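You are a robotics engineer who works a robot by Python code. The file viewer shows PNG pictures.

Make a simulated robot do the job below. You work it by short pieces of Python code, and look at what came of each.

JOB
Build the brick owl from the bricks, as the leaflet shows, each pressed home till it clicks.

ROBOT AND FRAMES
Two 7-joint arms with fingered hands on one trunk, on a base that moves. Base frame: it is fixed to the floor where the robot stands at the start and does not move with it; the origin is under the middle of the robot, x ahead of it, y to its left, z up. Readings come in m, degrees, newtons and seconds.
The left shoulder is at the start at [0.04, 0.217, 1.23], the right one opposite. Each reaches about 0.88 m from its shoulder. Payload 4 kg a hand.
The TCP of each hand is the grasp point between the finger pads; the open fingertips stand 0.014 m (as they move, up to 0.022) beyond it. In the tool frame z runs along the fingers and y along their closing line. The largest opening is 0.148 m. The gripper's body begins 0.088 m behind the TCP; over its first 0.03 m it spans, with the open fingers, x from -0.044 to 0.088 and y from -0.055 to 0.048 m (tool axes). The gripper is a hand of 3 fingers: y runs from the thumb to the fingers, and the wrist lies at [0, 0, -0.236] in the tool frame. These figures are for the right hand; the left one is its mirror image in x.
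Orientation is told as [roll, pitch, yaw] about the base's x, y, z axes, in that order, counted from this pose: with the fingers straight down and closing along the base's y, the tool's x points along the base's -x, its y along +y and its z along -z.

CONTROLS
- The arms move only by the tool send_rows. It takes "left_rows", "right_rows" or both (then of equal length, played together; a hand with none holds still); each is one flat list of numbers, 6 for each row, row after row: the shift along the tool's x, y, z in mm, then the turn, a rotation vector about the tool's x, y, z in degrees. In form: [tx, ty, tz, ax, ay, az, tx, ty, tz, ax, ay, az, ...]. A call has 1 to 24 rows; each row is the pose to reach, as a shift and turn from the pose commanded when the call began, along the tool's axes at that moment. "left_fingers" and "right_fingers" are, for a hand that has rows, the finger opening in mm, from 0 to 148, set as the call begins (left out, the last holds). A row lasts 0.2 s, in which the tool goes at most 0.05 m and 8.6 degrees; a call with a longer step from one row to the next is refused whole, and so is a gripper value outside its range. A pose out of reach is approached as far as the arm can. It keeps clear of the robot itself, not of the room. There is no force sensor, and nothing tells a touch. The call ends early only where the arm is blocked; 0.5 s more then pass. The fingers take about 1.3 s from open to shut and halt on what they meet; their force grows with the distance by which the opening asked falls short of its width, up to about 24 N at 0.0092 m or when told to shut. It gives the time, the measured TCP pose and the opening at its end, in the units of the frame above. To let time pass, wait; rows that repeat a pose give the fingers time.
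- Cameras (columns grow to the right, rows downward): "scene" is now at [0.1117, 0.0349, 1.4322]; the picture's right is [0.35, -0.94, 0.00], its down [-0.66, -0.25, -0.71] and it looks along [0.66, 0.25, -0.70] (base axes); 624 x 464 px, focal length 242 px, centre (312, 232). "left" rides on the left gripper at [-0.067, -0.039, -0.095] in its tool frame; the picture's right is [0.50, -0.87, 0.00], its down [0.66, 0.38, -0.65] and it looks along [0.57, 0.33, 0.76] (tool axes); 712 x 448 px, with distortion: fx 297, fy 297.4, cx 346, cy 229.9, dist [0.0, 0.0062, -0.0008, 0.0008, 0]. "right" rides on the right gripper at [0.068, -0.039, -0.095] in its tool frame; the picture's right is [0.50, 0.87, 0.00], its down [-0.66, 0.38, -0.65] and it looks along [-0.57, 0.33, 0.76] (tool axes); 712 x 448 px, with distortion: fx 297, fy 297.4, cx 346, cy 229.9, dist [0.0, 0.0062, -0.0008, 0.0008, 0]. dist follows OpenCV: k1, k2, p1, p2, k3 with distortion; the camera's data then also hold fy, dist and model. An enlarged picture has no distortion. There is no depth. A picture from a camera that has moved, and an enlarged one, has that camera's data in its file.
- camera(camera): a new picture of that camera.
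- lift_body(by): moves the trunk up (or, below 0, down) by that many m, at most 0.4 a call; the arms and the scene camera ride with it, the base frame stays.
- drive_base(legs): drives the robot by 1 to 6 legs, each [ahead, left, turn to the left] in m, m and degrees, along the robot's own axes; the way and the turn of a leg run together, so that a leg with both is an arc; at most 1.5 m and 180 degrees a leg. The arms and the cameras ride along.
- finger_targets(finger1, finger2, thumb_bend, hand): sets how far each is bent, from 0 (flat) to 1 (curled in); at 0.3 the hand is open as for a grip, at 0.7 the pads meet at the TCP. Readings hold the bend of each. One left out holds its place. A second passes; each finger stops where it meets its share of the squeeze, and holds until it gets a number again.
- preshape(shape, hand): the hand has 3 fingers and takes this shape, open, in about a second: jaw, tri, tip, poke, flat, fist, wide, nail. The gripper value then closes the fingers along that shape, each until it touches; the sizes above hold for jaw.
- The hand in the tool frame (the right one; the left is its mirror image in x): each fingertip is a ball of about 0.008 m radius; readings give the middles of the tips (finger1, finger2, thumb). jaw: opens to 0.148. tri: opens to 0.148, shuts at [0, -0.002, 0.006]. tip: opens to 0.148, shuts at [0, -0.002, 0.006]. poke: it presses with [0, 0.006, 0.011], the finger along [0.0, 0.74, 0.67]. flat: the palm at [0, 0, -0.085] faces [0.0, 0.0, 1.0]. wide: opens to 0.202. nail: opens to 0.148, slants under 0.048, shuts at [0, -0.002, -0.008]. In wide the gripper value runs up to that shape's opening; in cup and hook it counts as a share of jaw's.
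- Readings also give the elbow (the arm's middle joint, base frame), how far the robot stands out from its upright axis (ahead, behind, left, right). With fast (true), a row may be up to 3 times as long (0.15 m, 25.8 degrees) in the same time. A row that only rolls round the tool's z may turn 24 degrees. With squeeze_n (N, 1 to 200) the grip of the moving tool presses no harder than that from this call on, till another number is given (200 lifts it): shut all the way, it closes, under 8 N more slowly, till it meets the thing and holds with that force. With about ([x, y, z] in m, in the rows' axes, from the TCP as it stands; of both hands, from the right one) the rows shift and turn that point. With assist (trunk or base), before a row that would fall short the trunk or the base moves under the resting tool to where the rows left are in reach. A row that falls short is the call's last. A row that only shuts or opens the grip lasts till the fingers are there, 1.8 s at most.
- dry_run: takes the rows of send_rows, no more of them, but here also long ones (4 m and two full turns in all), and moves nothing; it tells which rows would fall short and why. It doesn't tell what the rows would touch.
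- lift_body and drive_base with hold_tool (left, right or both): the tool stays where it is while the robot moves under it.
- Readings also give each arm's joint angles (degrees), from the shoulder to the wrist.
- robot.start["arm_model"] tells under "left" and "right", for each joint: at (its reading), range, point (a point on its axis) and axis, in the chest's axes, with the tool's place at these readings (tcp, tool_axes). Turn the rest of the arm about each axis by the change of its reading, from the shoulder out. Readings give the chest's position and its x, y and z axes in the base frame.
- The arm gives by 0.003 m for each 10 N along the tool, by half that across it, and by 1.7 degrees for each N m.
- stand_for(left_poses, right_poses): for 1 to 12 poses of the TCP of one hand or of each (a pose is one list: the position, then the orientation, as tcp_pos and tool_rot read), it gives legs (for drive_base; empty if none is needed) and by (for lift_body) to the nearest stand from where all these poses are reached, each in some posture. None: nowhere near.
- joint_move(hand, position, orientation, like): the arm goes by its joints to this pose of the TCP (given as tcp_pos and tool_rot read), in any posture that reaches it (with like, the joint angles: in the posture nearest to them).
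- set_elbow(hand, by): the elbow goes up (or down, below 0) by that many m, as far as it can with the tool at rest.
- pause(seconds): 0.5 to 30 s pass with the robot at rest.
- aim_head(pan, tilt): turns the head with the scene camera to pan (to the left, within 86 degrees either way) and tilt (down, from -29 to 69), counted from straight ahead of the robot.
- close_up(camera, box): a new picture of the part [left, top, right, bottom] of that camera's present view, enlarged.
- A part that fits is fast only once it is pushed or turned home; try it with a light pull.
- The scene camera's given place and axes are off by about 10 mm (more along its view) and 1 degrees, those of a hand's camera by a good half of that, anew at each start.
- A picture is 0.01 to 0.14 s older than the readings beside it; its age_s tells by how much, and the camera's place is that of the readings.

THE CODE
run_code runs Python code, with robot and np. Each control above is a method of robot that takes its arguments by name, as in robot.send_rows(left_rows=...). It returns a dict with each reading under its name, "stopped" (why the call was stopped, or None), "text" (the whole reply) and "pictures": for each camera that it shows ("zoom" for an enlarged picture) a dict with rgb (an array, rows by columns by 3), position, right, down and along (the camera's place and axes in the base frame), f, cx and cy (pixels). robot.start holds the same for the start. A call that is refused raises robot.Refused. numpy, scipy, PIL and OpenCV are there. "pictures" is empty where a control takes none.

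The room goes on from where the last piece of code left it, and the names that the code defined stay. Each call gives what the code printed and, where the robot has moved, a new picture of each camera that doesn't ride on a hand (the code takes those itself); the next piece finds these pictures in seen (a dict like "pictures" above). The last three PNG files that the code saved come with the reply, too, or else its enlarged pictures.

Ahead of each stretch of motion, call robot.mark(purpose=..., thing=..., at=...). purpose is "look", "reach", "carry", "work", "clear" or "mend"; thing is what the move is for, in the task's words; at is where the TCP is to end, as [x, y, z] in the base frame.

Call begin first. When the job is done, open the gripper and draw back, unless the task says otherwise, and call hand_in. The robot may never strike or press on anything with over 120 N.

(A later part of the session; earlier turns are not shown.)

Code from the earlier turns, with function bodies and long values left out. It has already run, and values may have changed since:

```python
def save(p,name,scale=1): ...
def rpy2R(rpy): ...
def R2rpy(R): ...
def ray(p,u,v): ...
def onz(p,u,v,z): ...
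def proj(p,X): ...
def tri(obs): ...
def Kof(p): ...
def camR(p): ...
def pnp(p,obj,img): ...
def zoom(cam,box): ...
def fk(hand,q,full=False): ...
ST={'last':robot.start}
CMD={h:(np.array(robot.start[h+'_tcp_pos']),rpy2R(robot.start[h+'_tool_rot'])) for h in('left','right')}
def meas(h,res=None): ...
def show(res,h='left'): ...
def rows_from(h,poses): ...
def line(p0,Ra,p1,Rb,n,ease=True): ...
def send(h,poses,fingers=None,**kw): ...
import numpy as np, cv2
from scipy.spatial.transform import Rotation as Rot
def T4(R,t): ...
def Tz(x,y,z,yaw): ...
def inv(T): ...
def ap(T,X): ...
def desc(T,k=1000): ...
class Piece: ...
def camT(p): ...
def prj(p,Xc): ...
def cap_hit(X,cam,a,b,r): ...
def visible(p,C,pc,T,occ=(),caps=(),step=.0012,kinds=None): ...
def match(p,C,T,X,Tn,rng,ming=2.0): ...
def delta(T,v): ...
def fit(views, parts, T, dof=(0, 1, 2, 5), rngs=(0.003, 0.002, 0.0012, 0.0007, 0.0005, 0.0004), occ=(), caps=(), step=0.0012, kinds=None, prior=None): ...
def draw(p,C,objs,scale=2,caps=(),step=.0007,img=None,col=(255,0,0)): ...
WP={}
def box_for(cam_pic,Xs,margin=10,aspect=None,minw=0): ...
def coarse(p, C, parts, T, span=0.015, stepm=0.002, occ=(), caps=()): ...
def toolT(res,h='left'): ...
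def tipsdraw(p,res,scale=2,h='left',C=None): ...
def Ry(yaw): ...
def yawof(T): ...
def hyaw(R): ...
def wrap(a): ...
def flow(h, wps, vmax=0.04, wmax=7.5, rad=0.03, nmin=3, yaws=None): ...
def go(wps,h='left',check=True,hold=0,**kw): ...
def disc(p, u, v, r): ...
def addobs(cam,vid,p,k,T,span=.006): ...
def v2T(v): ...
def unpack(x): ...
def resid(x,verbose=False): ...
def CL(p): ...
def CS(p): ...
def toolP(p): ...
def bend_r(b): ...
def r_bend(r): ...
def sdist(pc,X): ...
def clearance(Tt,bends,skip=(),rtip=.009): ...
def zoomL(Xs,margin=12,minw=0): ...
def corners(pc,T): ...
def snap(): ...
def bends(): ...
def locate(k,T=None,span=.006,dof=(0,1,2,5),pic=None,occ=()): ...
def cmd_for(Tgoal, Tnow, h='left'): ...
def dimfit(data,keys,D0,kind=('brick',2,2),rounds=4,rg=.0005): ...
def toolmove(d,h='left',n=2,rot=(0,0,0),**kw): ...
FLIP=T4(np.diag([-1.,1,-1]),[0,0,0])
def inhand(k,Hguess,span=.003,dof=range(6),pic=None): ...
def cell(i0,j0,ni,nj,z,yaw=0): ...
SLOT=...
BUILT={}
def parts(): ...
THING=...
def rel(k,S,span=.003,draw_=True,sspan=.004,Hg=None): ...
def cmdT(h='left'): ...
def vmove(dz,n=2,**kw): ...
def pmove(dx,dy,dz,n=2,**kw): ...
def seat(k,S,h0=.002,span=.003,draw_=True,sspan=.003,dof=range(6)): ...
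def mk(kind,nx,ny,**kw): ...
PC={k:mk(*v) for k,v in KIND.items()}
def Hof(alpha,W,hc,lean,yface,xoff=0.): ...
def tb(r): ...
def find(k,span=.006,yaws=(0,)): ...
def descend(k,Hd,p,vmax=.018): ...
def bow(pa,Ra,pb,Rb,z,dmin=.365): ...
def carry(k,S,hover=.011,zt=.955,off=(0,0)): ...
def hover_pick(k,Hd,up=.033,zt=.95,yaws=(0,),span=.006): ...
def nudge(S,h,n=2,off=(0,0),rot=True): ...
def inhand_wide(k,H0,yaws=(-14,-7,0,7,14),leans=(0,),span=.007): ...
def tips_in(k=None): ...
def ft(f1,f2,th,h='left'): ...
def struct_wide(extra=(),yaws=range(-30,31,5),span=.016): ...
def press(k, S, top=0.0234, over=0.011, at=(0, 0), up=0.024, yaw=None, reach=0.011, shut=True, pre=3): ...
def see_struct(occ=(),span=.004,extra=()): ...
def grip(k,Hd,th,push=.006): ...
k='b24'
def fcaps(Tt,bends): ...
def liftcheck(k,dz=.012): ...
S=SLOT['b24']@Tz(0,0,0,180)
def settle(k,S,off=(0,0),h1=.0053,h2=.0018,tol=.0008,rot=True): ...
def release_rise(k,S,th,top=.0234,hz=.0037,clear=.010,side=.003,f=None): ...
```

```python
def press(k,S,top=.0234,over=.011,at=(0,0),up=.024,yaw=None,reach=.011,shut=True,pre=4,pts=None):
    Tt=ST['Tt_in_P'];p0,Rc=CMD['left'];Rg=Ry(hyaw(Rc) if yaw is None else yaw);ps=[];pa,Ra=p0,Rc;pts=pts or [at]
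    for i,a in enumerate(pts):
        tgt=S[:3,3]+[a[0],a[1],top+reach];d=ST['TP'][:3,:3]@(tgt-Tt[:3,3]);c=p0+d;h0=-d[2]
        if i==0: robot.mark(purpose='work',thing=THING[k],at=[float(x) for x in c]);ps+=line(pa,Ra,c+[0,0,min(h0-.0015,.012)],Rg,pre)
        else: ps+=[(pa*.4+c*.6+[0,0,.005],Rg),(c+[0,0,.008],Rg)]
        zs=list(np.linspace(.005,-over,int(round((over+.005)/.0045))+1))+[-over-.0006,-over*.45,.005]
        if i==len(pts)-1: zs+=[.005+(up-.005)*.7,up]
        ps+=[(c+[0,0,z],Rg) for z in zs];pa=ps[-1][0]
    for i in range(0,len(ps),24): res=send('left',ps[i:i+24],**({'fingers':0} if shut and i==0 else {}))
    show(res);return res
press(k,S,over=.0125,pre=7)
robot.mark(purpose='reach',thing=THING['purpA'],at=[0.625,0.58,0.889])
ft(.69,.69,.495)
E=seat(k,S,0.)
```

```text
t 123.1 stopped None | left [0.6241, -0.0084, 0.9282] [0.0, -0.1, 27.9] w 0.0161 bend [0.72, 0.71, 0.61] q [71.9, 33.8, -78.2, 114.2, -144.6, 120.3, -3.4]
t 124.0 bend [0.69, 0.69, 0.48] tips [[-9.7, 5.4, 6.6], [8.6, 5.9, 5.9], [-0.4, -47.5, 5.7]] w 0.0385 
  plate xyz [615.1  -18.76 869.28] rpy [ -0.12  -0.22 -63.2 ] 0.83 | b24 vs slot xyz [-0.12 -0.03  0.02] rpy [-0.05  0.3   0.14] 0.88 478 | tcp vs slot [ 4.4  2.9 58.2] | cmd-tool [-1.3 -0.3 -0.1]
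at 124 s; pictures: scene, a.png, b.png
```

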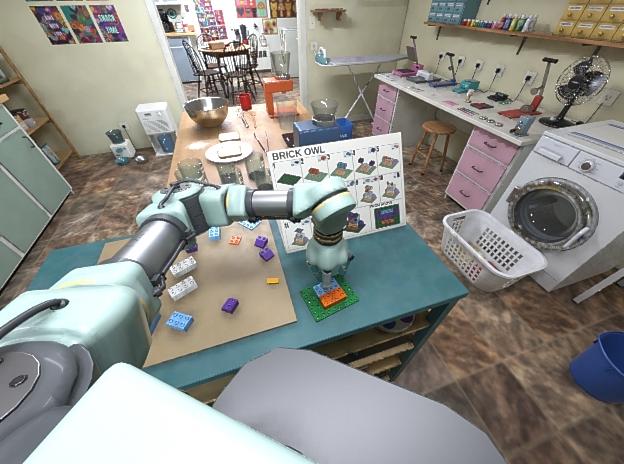

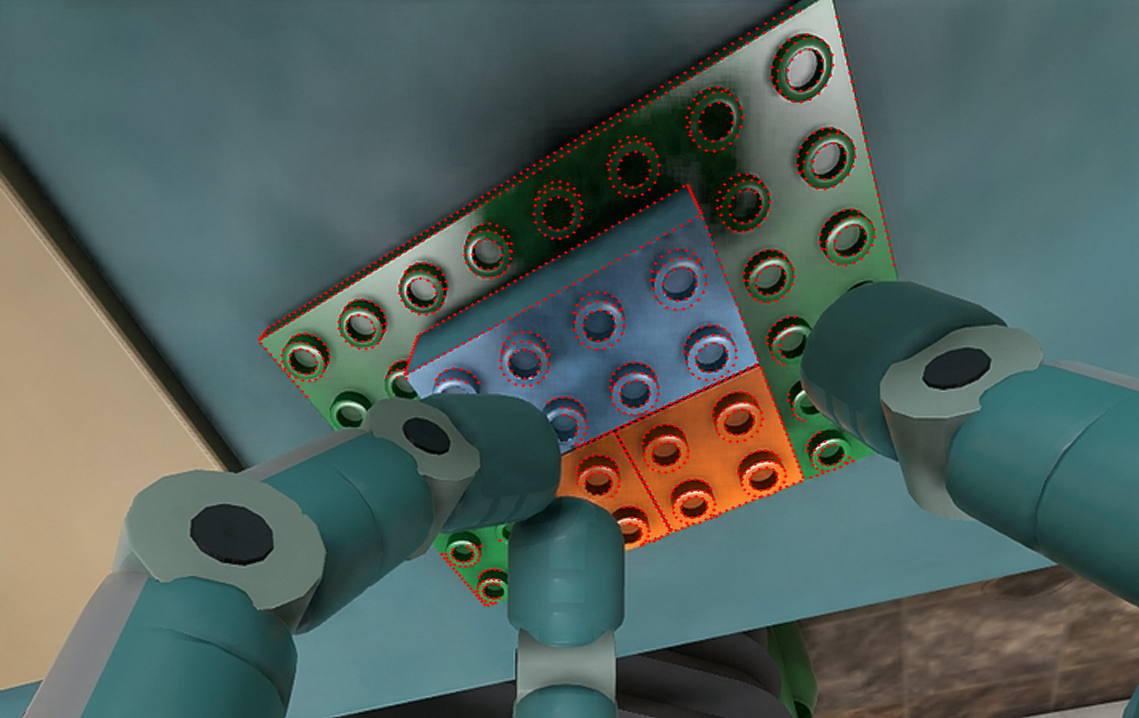

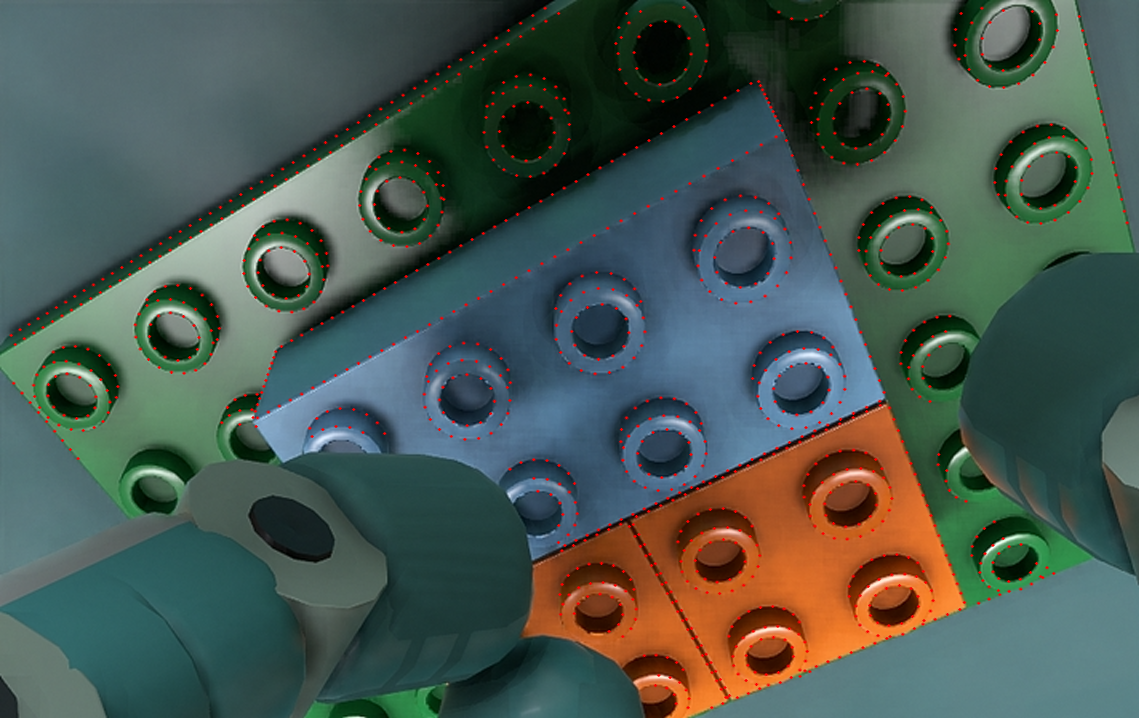

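```python
BUILT[k]=S.copy()
k='purpA';Hd=Hof(90,.0315,.0128,5,-.003,xoff=-.0008)
p=hover_pick(k,Hd);descend(k,Hd,p);H=grip(k,Hd,.594,push=.008)
```

```text
hand yaw -7.9 {'purpA': np.float64(1.1)}
t 128.4 stopped None | left [0.6215, 0.581, 0.9243] [5.0, 0.0, -7.8] w 0.0373 bend [0.69, 0.69, 0.49] q [68.6, 107.0, -89.9, 96.5, -114.8, 82.0, -108.7]
elbow [0.3521, 0.581, 1.2571]
purpA xyz [620.79 560.77 873.42] rpy [ 0.    0.   -7.78] 0.95 0.036 379 moved [-0.3 -0.8  2. ] cmd-tool [ 0.6 -0.8 -1.6]
clear {'purpA': np.float64(1.1)}
t 129.8 stopped None | left [0.6241, 0.5781, 0.8918] [5.0, 0.0, -7.8] w 0.0373 bend [0.69, 0.69, 0.49] q [68.1, 104.8, -94.9, 95.3, -113.2, 75.2, -105.1]
t 130.9 bend [0.67, 0.67, 0.59] tips [[-8.6, 9.3, 6.8], [8.0, 8.8, 7.6], [0.6, -31.8, 7.8]] w 0.0276 
purpA in tool [ -1.01 -12.57  18.65] lean x,y [-0.15  4.26] yaw 0.01 0.95 0.028 266
tips in piece [[7.6, 20.9, 13.5], [-9.0, 20.5, 12.6], [-1.6, -20.0, 9.4]]
at 131 s; pictures: scene, a.png, b.png
```

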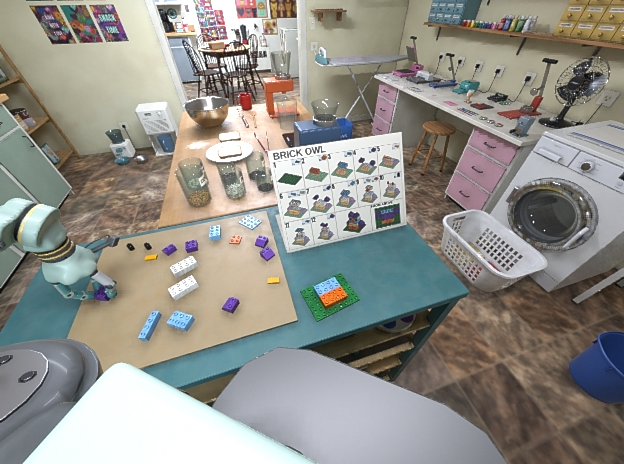

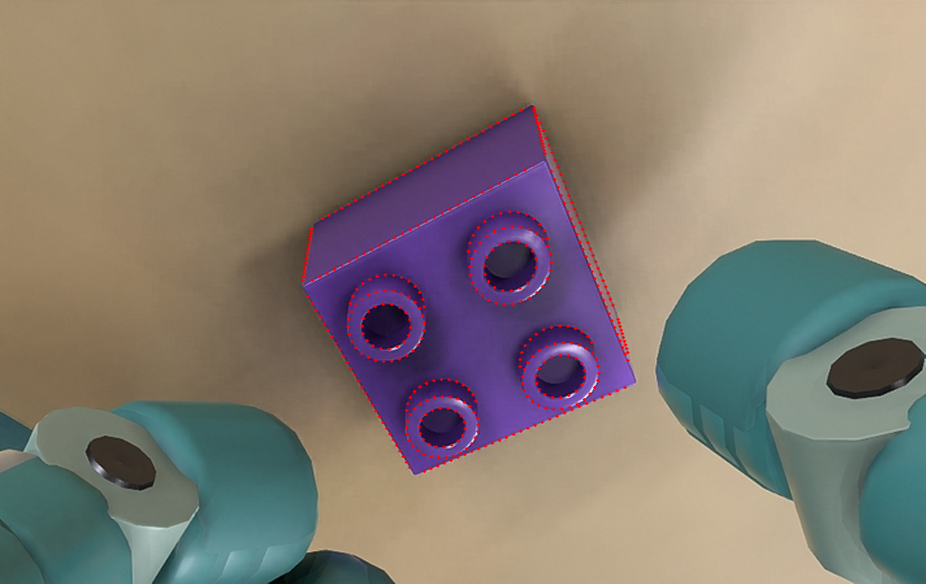

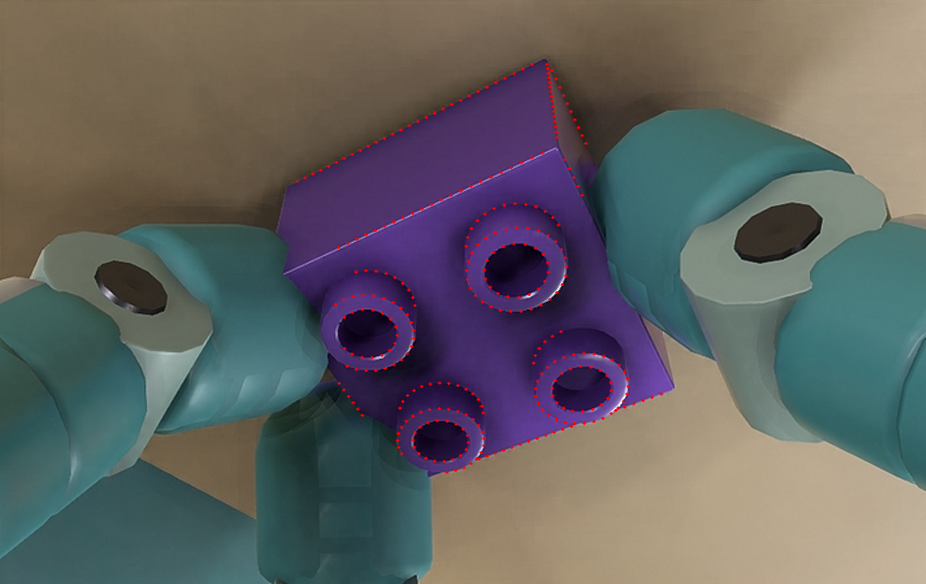

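```python
def lift_carry(k,S,off,hover=.009,dz=.03,zt=.955):
    robot.mark(purpose='carry',thing=THING[k],at=[float(x) for x in (ST['TP']@S@inv(ST['H']))[:3,3]])
    liftcheck(k,dz);carry(k,S,off=off,hover=hover,zt=zt);E=rel(k,S,sspan=.004);tips_in();return E
def carry(k,S,hover=.011,zt=.955,off=(0,0)):
    WP.pop(k,None)
    G=ST['TP']@Tz(off[0],off[1],0,0)@S@Tz(0,0,hover,0)@inv(ST['H']);p0,Rc=CMD['left'];Rg=G[:3,:3];pg=G[:3,3]+[-.0005,0,-.0003]
    robot.mark(purpose='carry',thing=THING[k],at=[float(x) for x in G[:3,3]-[0,0,hover]])
    z1=max(zt,pg[2]+.04);d=pg-p0;d[2]=0;d/=np.linalg.norm(d)
    res=go([(np.r_[(p0+d*.03)[:2],.955],Rc)]+bow(p0,Rc,pg,Rg,(z1+.955)/2)+[([pg[0],pg[1],z1],Rg),(pg+[0,0,.012],Rg),(pg,Rg)],rad=.022,vmax=.044);show(res);print('elbow',res['left_elbow']);return res
S=SLOT['pL'];E=lift_carry(k,S,off=(-.0035,0))
```

```text
cmd z 920.9 t 131.8 stopped None | left [0.6227, 0.5775, 0.9232] [5.0, 0.0, -7.8] w 0.0275 bend [0.67, 0.67, 0.59] q [68.6, 106.7, -89.7, 96.7, -115.0, 82.1, -108.2]
[[-0.0086, 0.0093, 0.0068], [0.008, 0.0088, 0.0076], [0.0006, -0.0318, 0.0078]]
purpA in tool [ -1.07 -12.48  18.55] lean x,y [0.31 3.67] yaw 0.2 0.97 0.03 266
tips in piece [[7.7, 21.0, 13.1], [-8.9, 20.6, 12.3], [-1.7, -20.0, 9.5]]
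t 136.3 stopped None | left [0.6154, 0.0405, 0.8994] [3.7, 0.1, -63.4] w 0.0277 bend [0.67, 0.67, 0.59] q [71.3, 40.4, -85.1, 121.4, -146.6, 114.4, -89.2]
elbow [0.6275, 0.3121, 1.1402]
purpA in tool [  0.1  -12.08  19.82] lean x,y [-1.03  3.21] yaw -0.01 0.84 0.074 252
  plate xyz [614.68 -19.76 868.45] rpy [ -0.19   0.04 -63.22] 0.87 0.084 | piece vs slot xyz [-4.13  0.97  8.28] rpy [ 0.58  1.18 -0.19] | cmd-tool [-0.8  1.2  0.1]
tips in piece [[8.5, 20.6, 14.3], [-8.1, 20.2, 13.2], [-0.7, -20.4, 10.9]]
at 136 s; pictures: scene, a.png, b.png
```

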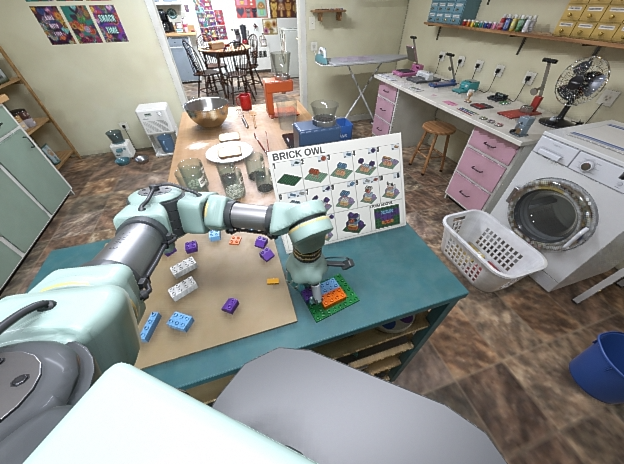

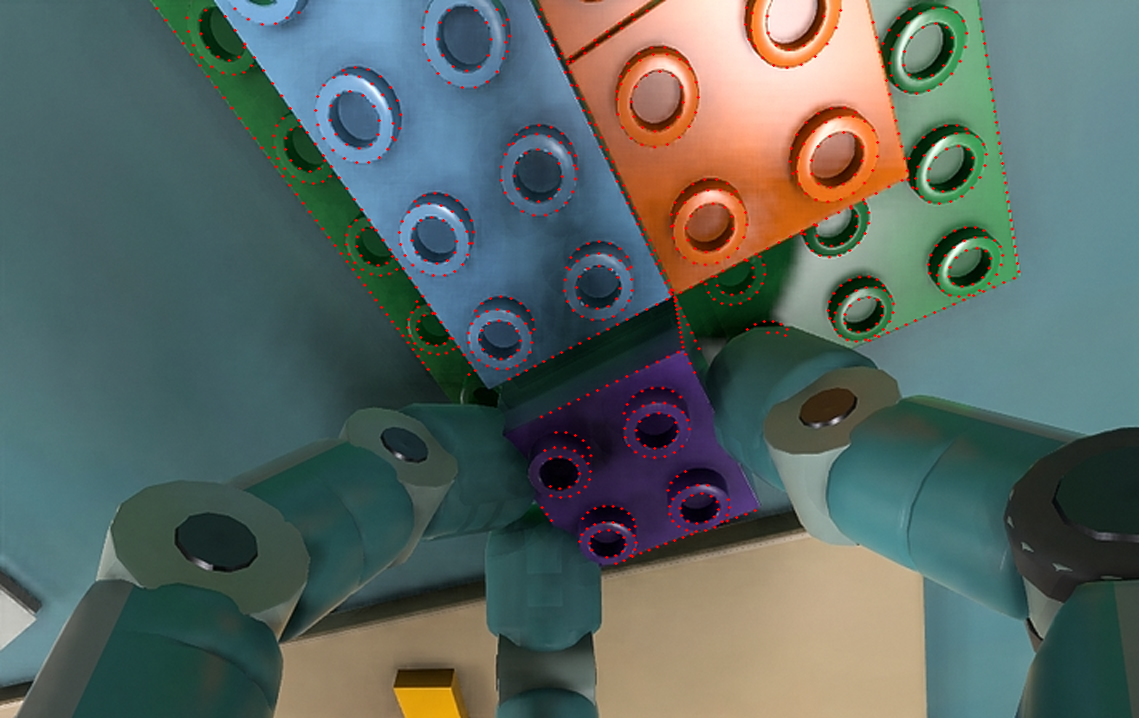

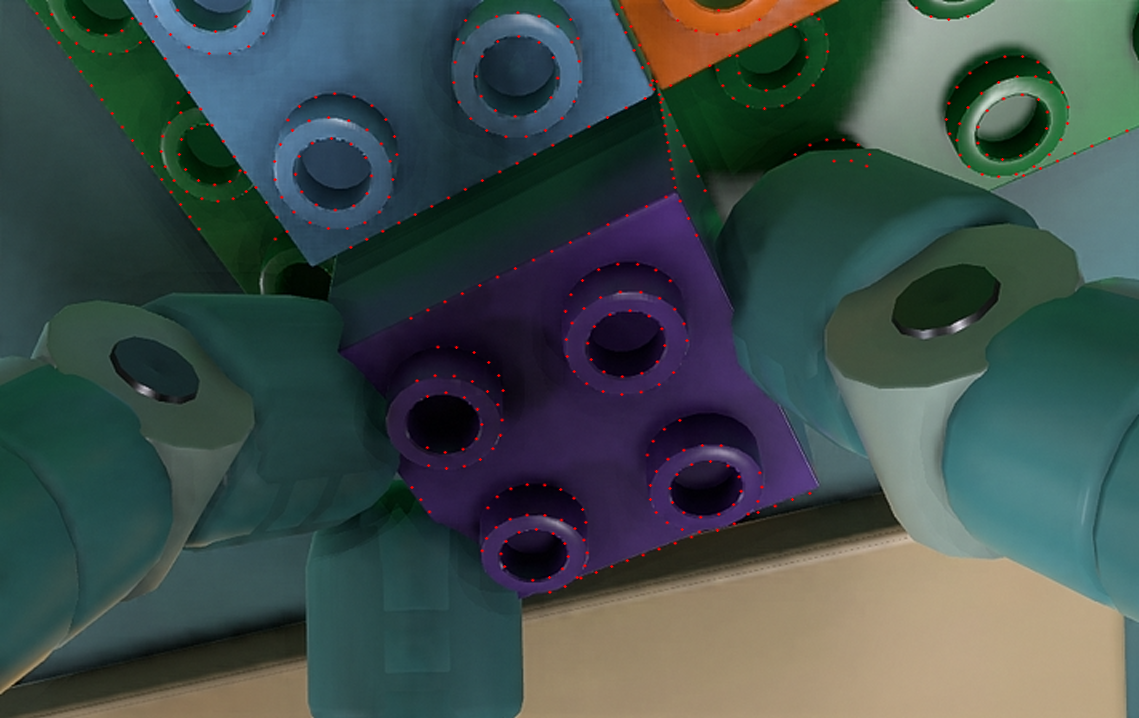

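```python
def inhand(k,Hguess,span=.003,dof=range(6),pic=None,occ=()):
    Tt=toolP(ST['lpic']);T,inf,p=locate(k,Tt@Hguess,span=span,dof=dof,pic=pic,occ=occ);H=inv(toolP(p))@T;zt=H[:3,2]
    print(k,'in tool',np.round(H[:3,3]*1e3,2),'lean x,y',np.round(np.degrees(zt[:2]),2),'yaw',round(yawof(FLIP@H),2),inf['inl'],inf['med'],inf['n'])
    return H,inf,p
def rel(k,S,span=.003,draw_=True,sspan=.004,Hg=None,dof=range(6)):
    snap();Hg=ST['H'] if Hg is None else Hg
    T,inf2,zb=see_struct(occ=[(PC[k],toolP(ST['lpic'])@Hg)],span=sspan)
    H,inf,p=inhand(k,Hg,span=span,dof=dof,occ=[(pc,T@Tp) for pc,Tp in parts()[1:]]);ST['H']=H;Tb=toolP(p)@H
    E=inv(T@S)@Tb
    print('  plate',desc(T),inf2['inl'],'| piece vs slot',desc(E),'| cmd-tool',np.round((CMD['left'][0]-toolP(p)[:3,3])*1e3,1))
    if draw_:
        ob=[(pc,T@Tp) for pc,Tp in parts()]+[(PC[k],Tb)];cp=fcaps(toolP(p),bends())
        save(draw(zb,CL(zb),ob,caps=cp,step=.0015,scale=1.3),'a.png');save(draw(p,CL(p),ob,caps=cp,step=.0015,scale=1.3),'b.png')
    ST['E']=E;ST['Tt']=toolP(p);ST['Tb']=Tb;ST['p']=p;ST['Tt_in_P']=inv(T)@toolP(p);ST['ok']=inf['inl']>.7 and inf2['inl']>.65
    if not ST['ok']: raise RuntimeError('poor fit')
    return E
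Hg=T4(Rot.from_euler('x',3.7,degrees=True).as_matrix()@FLIP[:3,:3],[-.00107,-.01248,.01855])
E=rel(k,S,Hg=Hg,span=0,sspan=0,draw_=False)
E=settle(k,S,off=(-.0001,0))
```

```text
purpA in tool [ -1.22 -12.31  18.67] lean x,y [0.32 3.22] yaw 0.16 0.95 0.043 242
  plate xyz [614.68 -19.76 868.45] rpy [ -0.18   0.04 -63.23] 0.87 | piece vs slot xyz [-2.8   0.66  9.4 ] rpy [ 0.56 -0.18 -0.11] | cmd-tool [-0.8  1.2  0.1]
t 137.2 stopped None | left [0.6174, 0.0381, 0.8938] [3.1, 0.5, -63.4] w 0.0277 bend [0.67, 0.67, 0.59] q [70.9, 40.1, -85.2, 120.5, -146.2, 113.9, -89.5]
purpA in tool [ -1.26 -12.31  18.7 ] lean x,y [0.45 3.23] yaw 0.18 0.97 0.045 234
  plate xyz [614.38 -19.47 869.85] rpy [ -0.22   0.08 -63.17] 0.88 | piece vs slot xyz [-2.03  1.01  5.28] rpy [ 0.15 -0.02 -0.05] | cmd-tool [-0.5 -1.2 -1.4]
t 138.0 stopped None | left [0.6157, 0.037, 0.8924] [3.1, 0.6, -63.4] w 0.0277 bend [0.68, 0.67, 0.59] q [70.9, 39.8, -85.3, 120.0, -146.3, 113.8, -89.5]
purpA in tool [ -1.25 -12.28  18.73] lean x,y [0.56 3.18] yaw 0.18 0.95 0.039 216
  plate xyz [614.19 -19.42 869.35] rpy [ -0.31   0.03 -63.12] 0.89 | piece vs slot xyz [0.38 0.45 4.08] rpy [ 0.2  -0.08 -0.02] | cmd-tool [-0.9 -1.   0.1]
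t 138.7 stopped None | left [0.617, 0.035, 0.8924] [3.1, 0.5, -63.4] w 0.0272 bend [0.68, 0.67, 0.59] q [70.7, 39.8, -85.3, 120.1, -146.4, 113.7, -89.4]
purpA in tool [ -1.25 -12.28  18.72] lean x,y [0.56 3.2 ] yaw 0.19 0.96 0.04 215
  plate xyz [614.58 -19.95 869.39] rpy [ -0.18   0.02 -63.3 ] 0.88 | piece vs slot xyz [-0.06 -0.04  3.49] rpy [ 0.11 -0.13 -0.01] | cmd-tool [-1.3 -0.5 -1.7]
tips in piece [[7.5, 20.9, 13.0], [-9.1, 20.5, 12.4], [-1.8, -20.1, 9.8]]
at 139 s; pictures: scene, a.png, b.png
```

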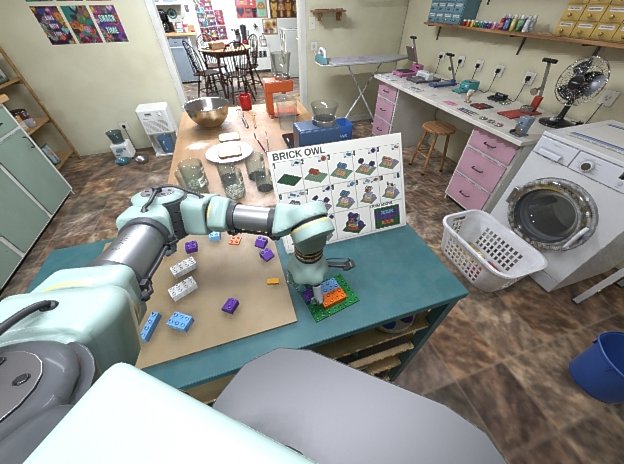

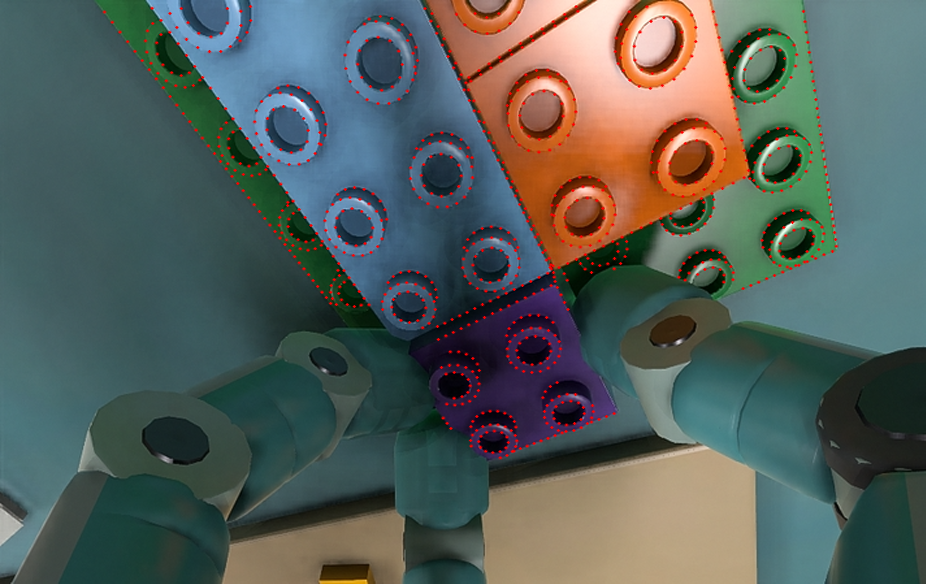

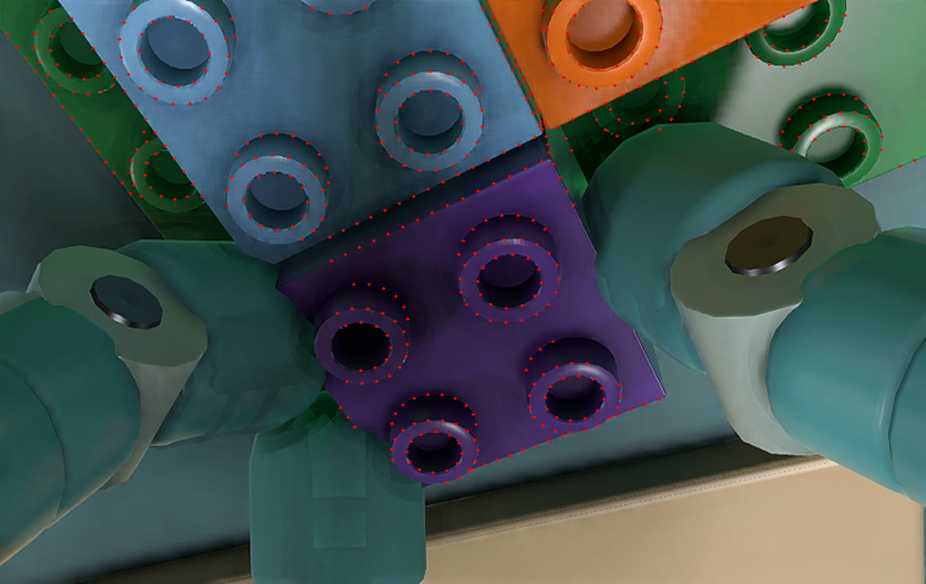

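```python
def finish(k,S,th_open,nxt,nxt_th,over=.011,top=.0234,pre=4,f=.69,side=.0015,**kw):
    release_rise(k,S,th_open,top=top,side=side);E=seat(k,S,.0035,draw_=False)
    if np.abs(E[:2,3]).max()>.0008 or E[2,3]>.0042: seat(k,S,.0035);print('NOT ENGAGED');return
    press(k,S,over=over,top=top,pre=pre,**kw)
    if nxt: robot.mark(purpose='reach',thing=THING[nxt],at=[float(x) for x in WP[nxt][:3,3]+[0,0,.018]]);ft(f,f,nxt_th)
    E=seat(k,S,0.)
    if abs(E[2,3])<.0008: BUILT[k]=S.copy();print('SEATED',k)
    else: print('NOT SEATED')
def seat(k,S,h0=.002,span=.002,draw_=True,sspan=.003,dof=range(6)):
    snap();Tb0=ST['TP']@S@Tz(0,0,h0,0)
    T,inf2,zb=see_struct(occ=[(PC[k],Tb0)],span=sspan);best=None;p=None
    for hh in(h0,.0035 if h0<.002 else 0.):
        Tb,inf,p=locate(k,T@S@Tz(0,0,hh,0),span=span,dof=dof,pic=p,occ=[(pc,T@Tp) for pc,Tp in parts()[1:]])
        if best is None or inf['inl']>best[1]['inl']+.03: best=(Tb,inf)
    Tb,inf=best;E=inv(T@S)@Tb;tp=inv(T@S)@toolP(p)
    print('  plate',desc(T),inf2['inl'],'|',k,'vs slot',desc(E),inf['inl'],inf['n'],'| tcp vs slot',np.round(tp[:3,3]*1e3,1),'| cmd-tool',np.round((CMD['left'][0]-toolP(p)[:3,3])*1e3,1))
    if draw_:
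        ob=[(pc,T@Tp) for pc,Tp in parts()]+[(PC[k],Tb)];cp=fcaps(toolP(p),bends())
        save(draw(zb,CL(zb),ob,caps=cp,step=.0015,scale=1.3),'a.png');save(draw(p,CL(p),ob,caps=cp,step=.0015,scale=1.3),'b.png')
    ST['E']=E;ST['Tt']=toolP(p);ST['Tt_in_P']=inv(T)@toolP(p);ST['p']=p
    return E
finish(k,S,.505,'purpB',.495)
```

```text
t 140.1 bend [0.69, 0.69, 0.5] tips [[-8.2, 5.0, 5.7], [7.9, 4.8, 5.7], [-1.0, -47.2, 6.9]] w 0.0374 
t 141.3 stopped None | left [0.6173, 0.0375, 0.9174] [3.1, 0.5, -63.4] w 0.0358 bend [0.69, 0.69, 0.5] q [74.0, 40.1, -84.5, 121.4, -143.9, 115.9, -89.8]
  plate xyz [607.76 -26.02 870.84] rpy [ -0.13   0.04 -63.01] 0.79 | purpA vs slot xyz [0.42 0.05 3.86] rpy [ 3.89 -0.7  -0.26] 0.87 284 | tcp vs slot [-1.9 21.2 47.8] | cmd-tool [-1.5  1.  -1.2]
t 144.6 stopped None | left [0.5988, 0.0265, 0.9294] [0.0, 0.0, -63.5] w 0.0 bend [0.71, 0.71, 0.71] q [73.5, 39.2, -81.8, 123.1, -141.2, 116.7, -88.1]
t 145.9 bend [0.69, 0.69, 0.49] tips [[-8.5, 4.8, 6.0], [9.0, 4.2, 6.2], [-1.4, -47.0, 6.5]] w 0.0366 
  plate xyz [606.65 -24.62 868.93] rpy [ -0.26   0.07 -63.  ] 0.9 | purpA vs slot xyz [-0.25 -0.04 -0.26] rpy [-0.23  0.16  0.15] 0.94 244 | tcp vs slot [-0.3 -0.2 59.2] | cmd-tool [-0.3 -0.6 -0.2]
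SEATED purpA
at 146 s; pictures: scene, a.png, b.png
```

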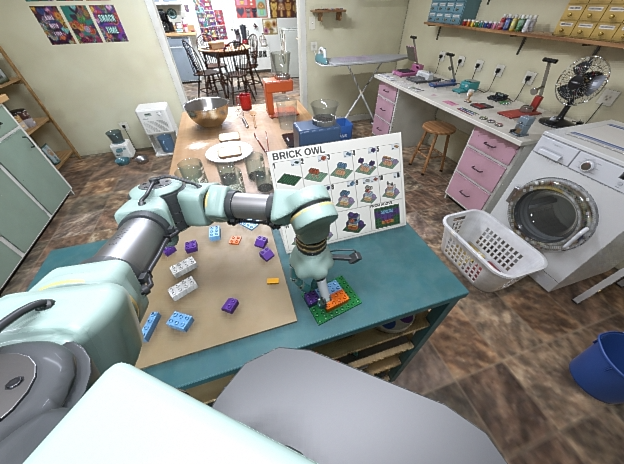

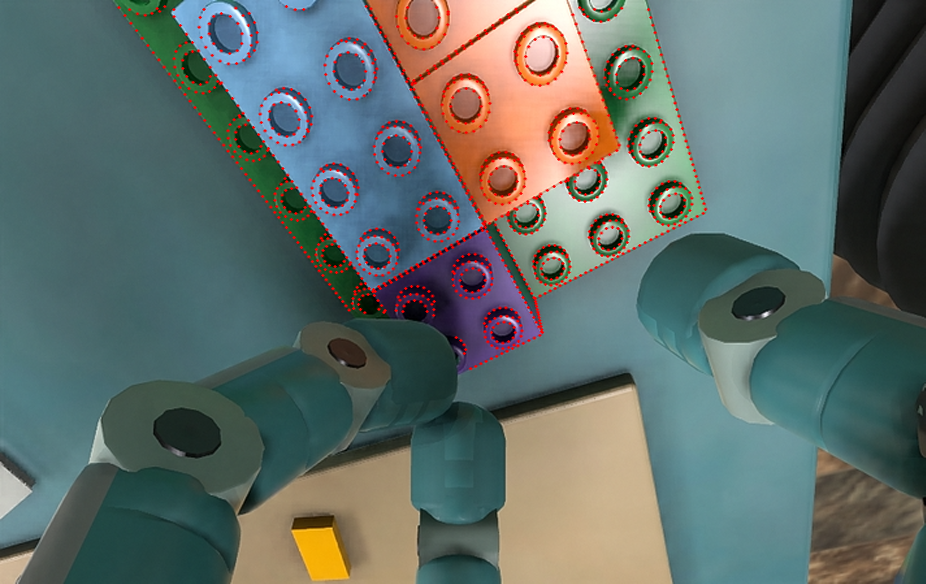

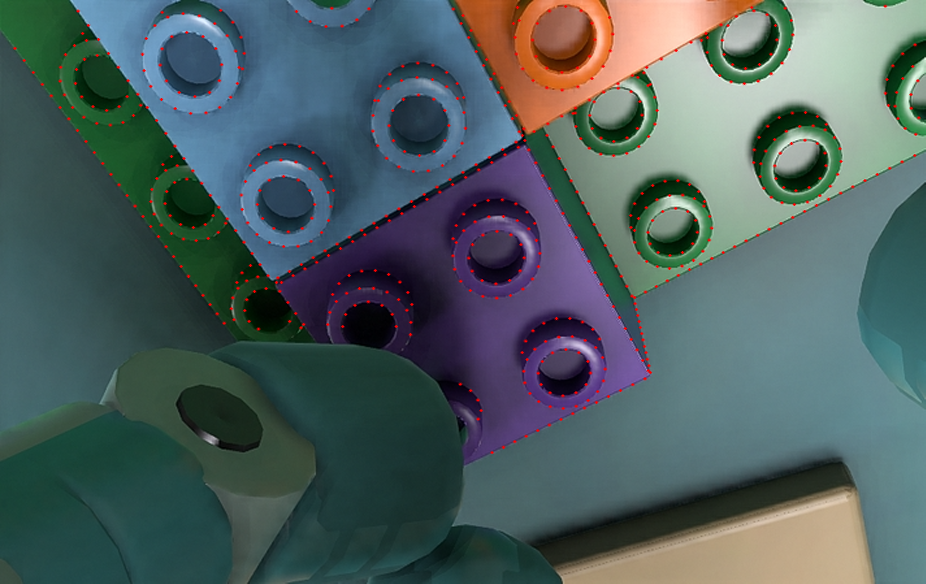

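```python
k='purpB';Hd=Hof(90,.0315,.0128,4,-.003,xoff=.0008)
p=hover_pick(k,Hd);descend(k,Hd,p);H=grip(k,Hd,.59,push=.008)
S=SLOT['pR'];E=lift_carry(k,S,off=(.003,0))
```

```text
hand yaw -70.5 {'purpB': np.float64(1.2), 'whiteA': np.float64(8.6)}
t 149.3 stopped None | left [0.8024, 0.4024, 0.9228] [3.9, 0.0, -70.3] w 0.0365 bend [0.69, 0.69, 0.49] q [75.1, 75.5, -83.2, 80.9, -123.8, 94.5, -161.0]
elbow [0.527, 0.4974, 1.2043]
purpB xyz [784.19 395.   871.04] rpy [  0.     0.   -70.36] 0.91 0.046 379 moved [-1.6 -0.6 -0.4] cmd-tool [-0.4 -0.8  1.1]
clear {'purpB': np.float64(1.2), 'whiteA': np.float64(7.1)}
t 150.7 stopped None | left [0.8018, 0.4003, 0.8921] [4.0, 0.1, -70.3] w 0.0365 bend [0.69, 0.69, 0.49] q [70.8, 74.4, -83.3, 79.9, -122.2, 88.9, -158.3]
t 151.8 bend [0.67, 0.67, 0.59] tips [[-7.9, 10.3, 7.2], [9.2, 10.1, 5.8], [0.2, -31.5, 8.2]] w 0.0271 
purpB in tool [  2.6  -11.84  18.49] lean x,y [-1.58  3.61] yaw -0.23 0.97 0.031 263
tips in piece [[10.1, 21.4, 12.9], [-7.0, 21.1, 13.9], [2.2, -20.3, 9.1]]
cmd z 921.1 t 152.7 stopped None | left [0.8011, 0.4014, 0.9218] [4.0, 0.1, -70.4] w 0.027 bend [0.68, 0.67, 0.59] q [74.5, 75.6, -83.0, 81.6, -123.9, 94.2, -160.2]
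[[-0.0077, 0.0103, 0.0062], [0.0092, 0.0101, 0.0058], [0.0002, -0.0315, 0.0082]]
purpB in tool [  2.72 -11.85  18.35] lean x,y [-1.74  2.71] yaw 0.09 0.98 0.031 252
tips in piece [[10.1, 21.5, 13.5], [-6.8, 21.3, 13.4], [2.2, -20.1, 9.3]]
t 156.8 stopped None | left [0.6551, -0.0606, 0.8963] [2.7, -1.9, -62.9] w 0.0271 bend [0.68, 0.68, 0.59] q [72.3, 26.5, -82.6, 102.5, -146.2, 113.0, -93.7]
elbow [0.6416, 0.2259, 1.132]
purpB in tool [  2.48 -11.73  18.3 ] lean x,y [-1.85  2.43] yaw 0.07 0.92 0.036 247
  plate xyz [606.65 -23.94 870.35] rpy [ -0.13   0.   -63.08] 0.89 | piece vs slot xyz [ 3.62 -0.16  7.44] rpy [ 0.42 -0.06  0.21] | cmd-tool [-0.4 -0.2  0.3]
tips in piece [[9.8, 21.5, 13.4], [-7.1, 21.3, 13.2], [1.9, -20.2, 9.3]]
at 157 s; pictures: scene, a.png, b.png
```

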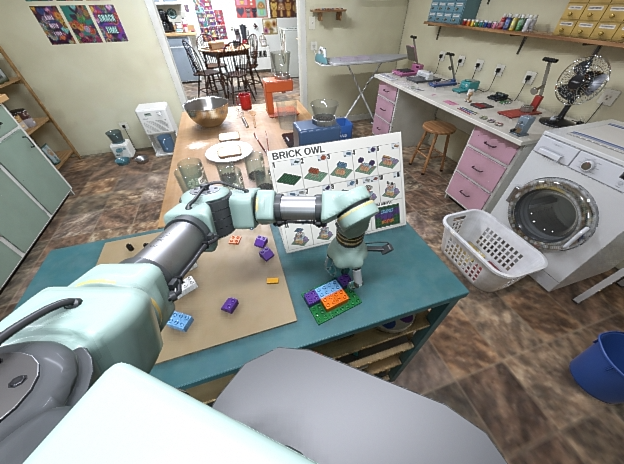

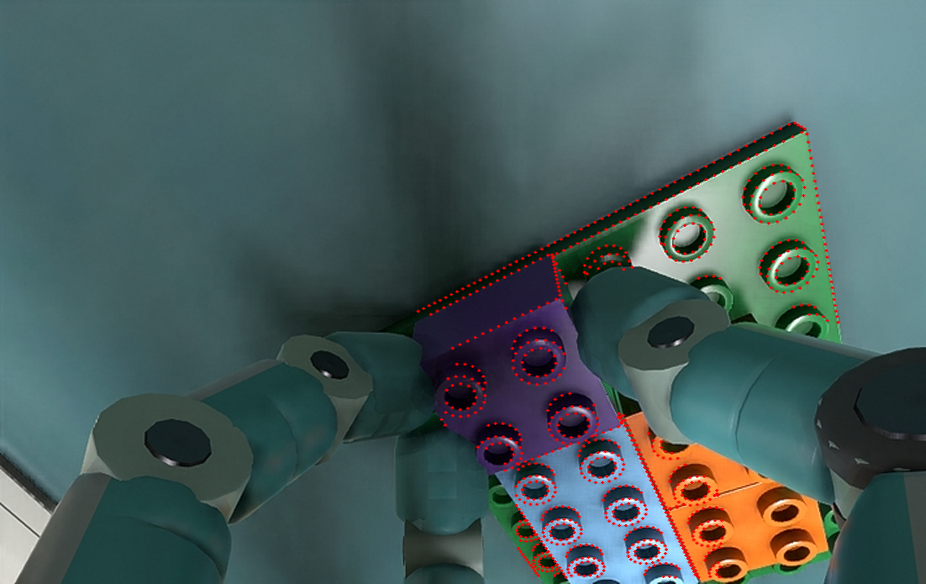

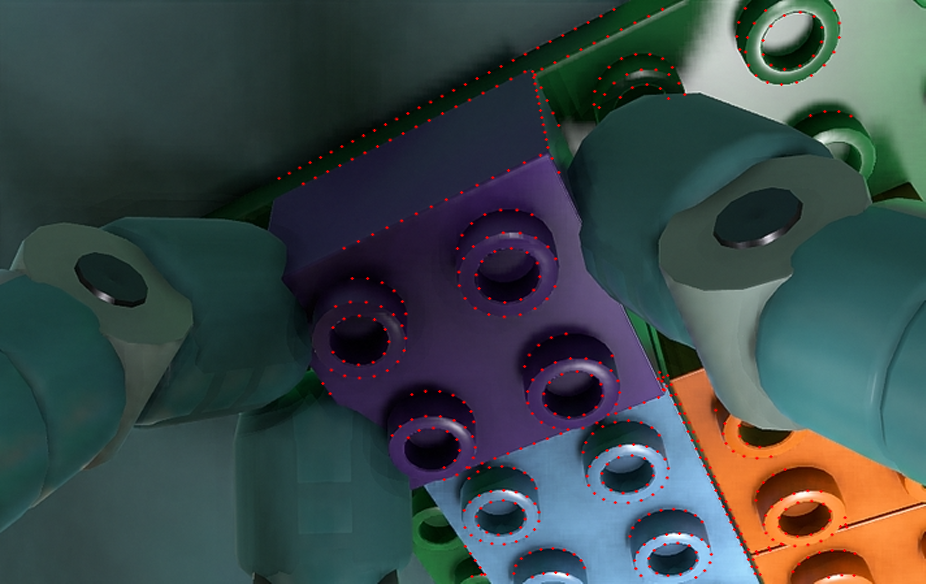

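```python
def finish(k,S,th_open,nxt,nxt_th,over=.011,top=.0234,pre=4,f=.69,side=0.,fr=.64,**kw):
    release_rise(k,S,th_open,top=top,side=side,f=fr);E=seat(k,S,.0035,draw_=False)
    if np.abs(E[:2,3]).max()>.0008 or E[2,3]>.0042: seat(k,S,.0035);print('NOT ENGAGED');return
    press(k,S,over=over,top=top,pre=pre,**kw)
    if nxt: robot.mark(purpose='reach',thing=THING[nxt],at=[float(x) for x in WP[nxt][:3,3]+[0,0,.018]]);ft(f,f,nxt_th)
    E=seat(k,S,0.)
    if abs(E[2,3])<.0008: BUILT[k]=S.copy();print('SEATED',k)
    else: print('NOT SEATED')
def engaged(E): return np.abs(E[:2,3]).max()<.0005 and E[2,3]<.0039
E=settle(k,S,off=(.0001,0),rot=False)
if engaged(E): finish(k,S,.515,'tileB',.585)
```

```text
t 157.6 stopped None | left [0.6537, -0.0554, 0.8952] [2.7, -1.9, -62.9] w 0.0271 bend [0.68, 0.68, 0.59] q [72.0, 27.1, -82.7, 103.2, -146.3, 112.8, -93.4]
purpB in tool [  2.45 -11.73  18.23] lean x,y [-1.87  2.4 ] yaw 0.07 0.91 0.044 247
  plate xyz [607.15 -24.54 870.08] rpy [ -0.11  -0.09 -63.  ] 0.91 | piece vs slot xyz [-0.24  0.44  6.07] rpy [ 0.4  -0.05  0.23] | cmd-tool [-1.1 -0.3 -0.2]
t 158.3 stopped None | left [0.6526, -0.0567, 0.892] [2.7, -1.9, -62.9] w 0.0271 bend [0.68, 0.68, 0.59] q [71.8, 26.9, -82.8, 103.0, -146.4, 112.6, -93.3]
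purpB in tool [  2.66 -11.67  18.1 ] lean x,y [-2.5   2.34] yaw -0.04 0.92 0.041 249
  plate xyz [607.51 -24.26 869.63] rpy [ -0.06   0.06 -62.96] 0.92 | piece vs slot xyz [ 0.03 -0.06  3.55] rpy [0.37 0.63 0.05] | cmd-tool [-1.6 -0.2 -1.3]
tips in piece [[9.8, 21.4, 13.2], [-7.1, 21.3, 12.9], [2.0, -20.2, 9.2]]
t 159.4 bend [0.64, 0.64, 0.51] tips [[-15.7, 9.3, 5.5], [16.1, 10.4, 5.9], [0.3, -43.9, 6.5]] w 0.041 
t 160.7 stopped None | left [0.652, -0.0555, 0.9174] [2.7, -1.9, -62.9] w 0.0407 bend [0.64, 0.64, 0.51] q [74.7, 27.3, -82.5, 104.4, -144.5, 114.5, -93.4]
  plate xyz [605.36 -25.6  869.49] rpy [ -0.18   0.06 -63.64] 0.9 | purpB vs slot xyz [-0.   -0.04  3.36] rpy [0.58 0.67 0.  ] 0.88 385 | tcp vs slot [ 1.  13.5 46.5] | cmd-tool [-1.2 -0.6  1.5]
t 164.0 stopped None | left [0.6407, -0.0611, 0.929] [0.0, 0.1, -63.0] w 0.0003 bend [0.71, 0.71, 0.69] q [75.4, 26.1, -81.0, 103.4, -141.6, 117.2, -94.7]
t 165.0 bend [0.69, 0.69, 0.58] tips [[-8.2, 4.3, 6.1], [7.9, 4.8, 6.0], [-0.3, -30.6, 5.9]] w 0.0207 
  plate xyz [605.28 -35.29 869.57] rpy [ -0.2    0.05 -59.76] 0.87 | purpB vs slot xyz [ 0.03 -0.19  1.09] rpy [-4.23 -0.07 -0.19] 0.93 308 | tcp vs slot [-6.5 -0.3 59.7] | cmd-tool [0.  1.  0.1]
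NOT SEATED
at 165 s; pictures: scene, a.png, b.png
```

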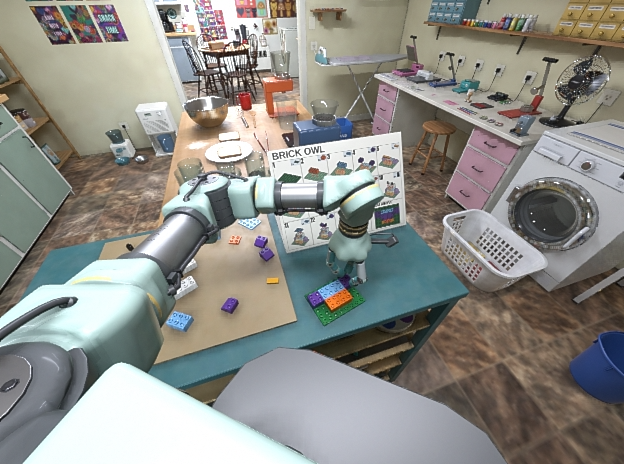

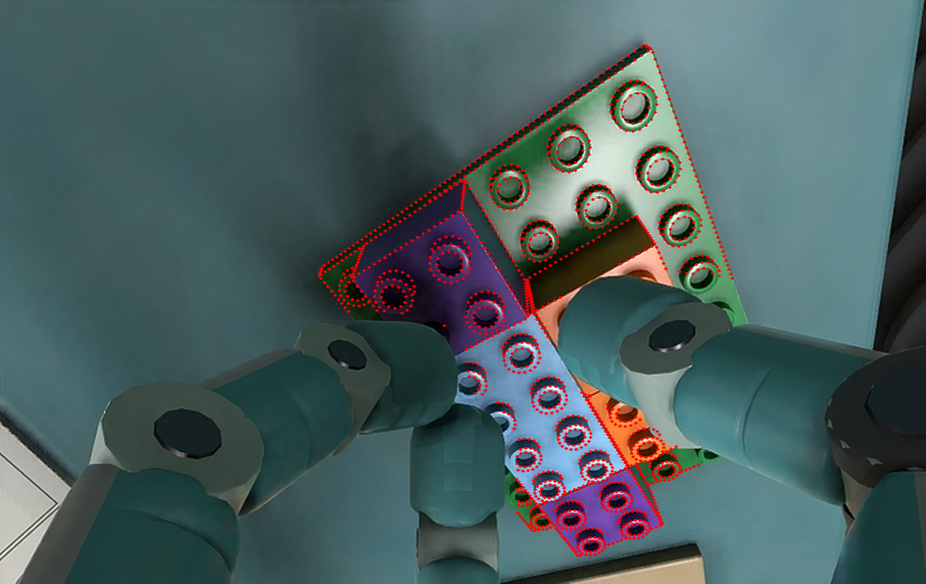

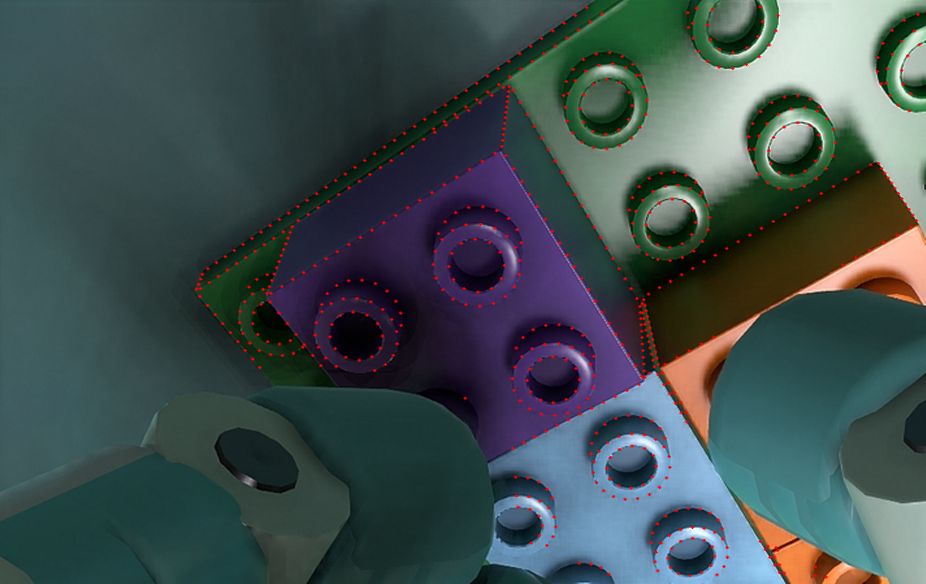

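```python
def press_down(k,S,top=.0234,over=.014,at=(0,0),yaw=None,reach=.011,shut=True,pre=5,lean=0,hh=.010):
    Tt=ST['Tt_in_P'];p0,Rc=CMD['left'];Rg=rpy2R([lean,0,hyaw(Rc) if yaw is None else yaw])
    tgt=S[:3,3]+[at[0],at[1],top+reach];d=ST['TP'][:3,:3]@(tgt-Tt[:3,3]);c=p0+d
    c[2]=.5*c[2]+.5*(ST['TP'][2,3]+tgt[2]-.0004)
    robot.mark(purpose='work',thing=THING[k],at=[float(x) for x in c])
    ps=line(p0,Rc,c+[0,0,min(p0[2]-c[2]-.0015,hh)],Rg,pre)
    zs=[.006]+list(np.linspace(.002,-over,int(round((over+.002)/.004))+1))
    res=send('left',ps+[(c+[0,0,z],Rg) for z in zs],**({'fingers':0} if shut else {}));show(res);print(res['left_fingertips']);ST['pressc']=c
    return res
def press_up(up=.024):
    p0,Rc=CMD['left'];c=ST['pressc'];z0=p0[2]-c[2]
    res=send('left',[(np.r_[p0[:2],c[2]+z],Rc) for z in(z0*.55,.001,.001+up*.45,up*.87,up)]);show(res);return res
press_down(k,S,at=(0,-.002));E=seat(k,S,0.)
```

```text
t 167.8 stopped None | left [0.6428, -0.07, 0.9049] [-0.1, -0.5, -63.1] w 0.0003 bend [0.71, 0.71, 0.71] q [72.8, 25.0, -81.9, 100.5, -142.7, 113.4, -94.5]
[[-0.0046, 0.0014, 0.0054], [0.0054, 0.0024, 0.0063], [0.0002, -0.007, 0.0056]]
  plate xyz [606.94 -34.23 867.99] rpy [ -0.26   0.01 -59.66] 0.83 | purpB vs slot xyz [ 0.25 -0.2   0.83] rpy [ 0.15  0.49 -0.02] 0.92 78 | tcp vs slot [ 1.5 -2.8 34. ] | cmd-tool [ -1.7   1.6 -12.3]
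at 168 s; pictures: scene, a.png, b.png
```

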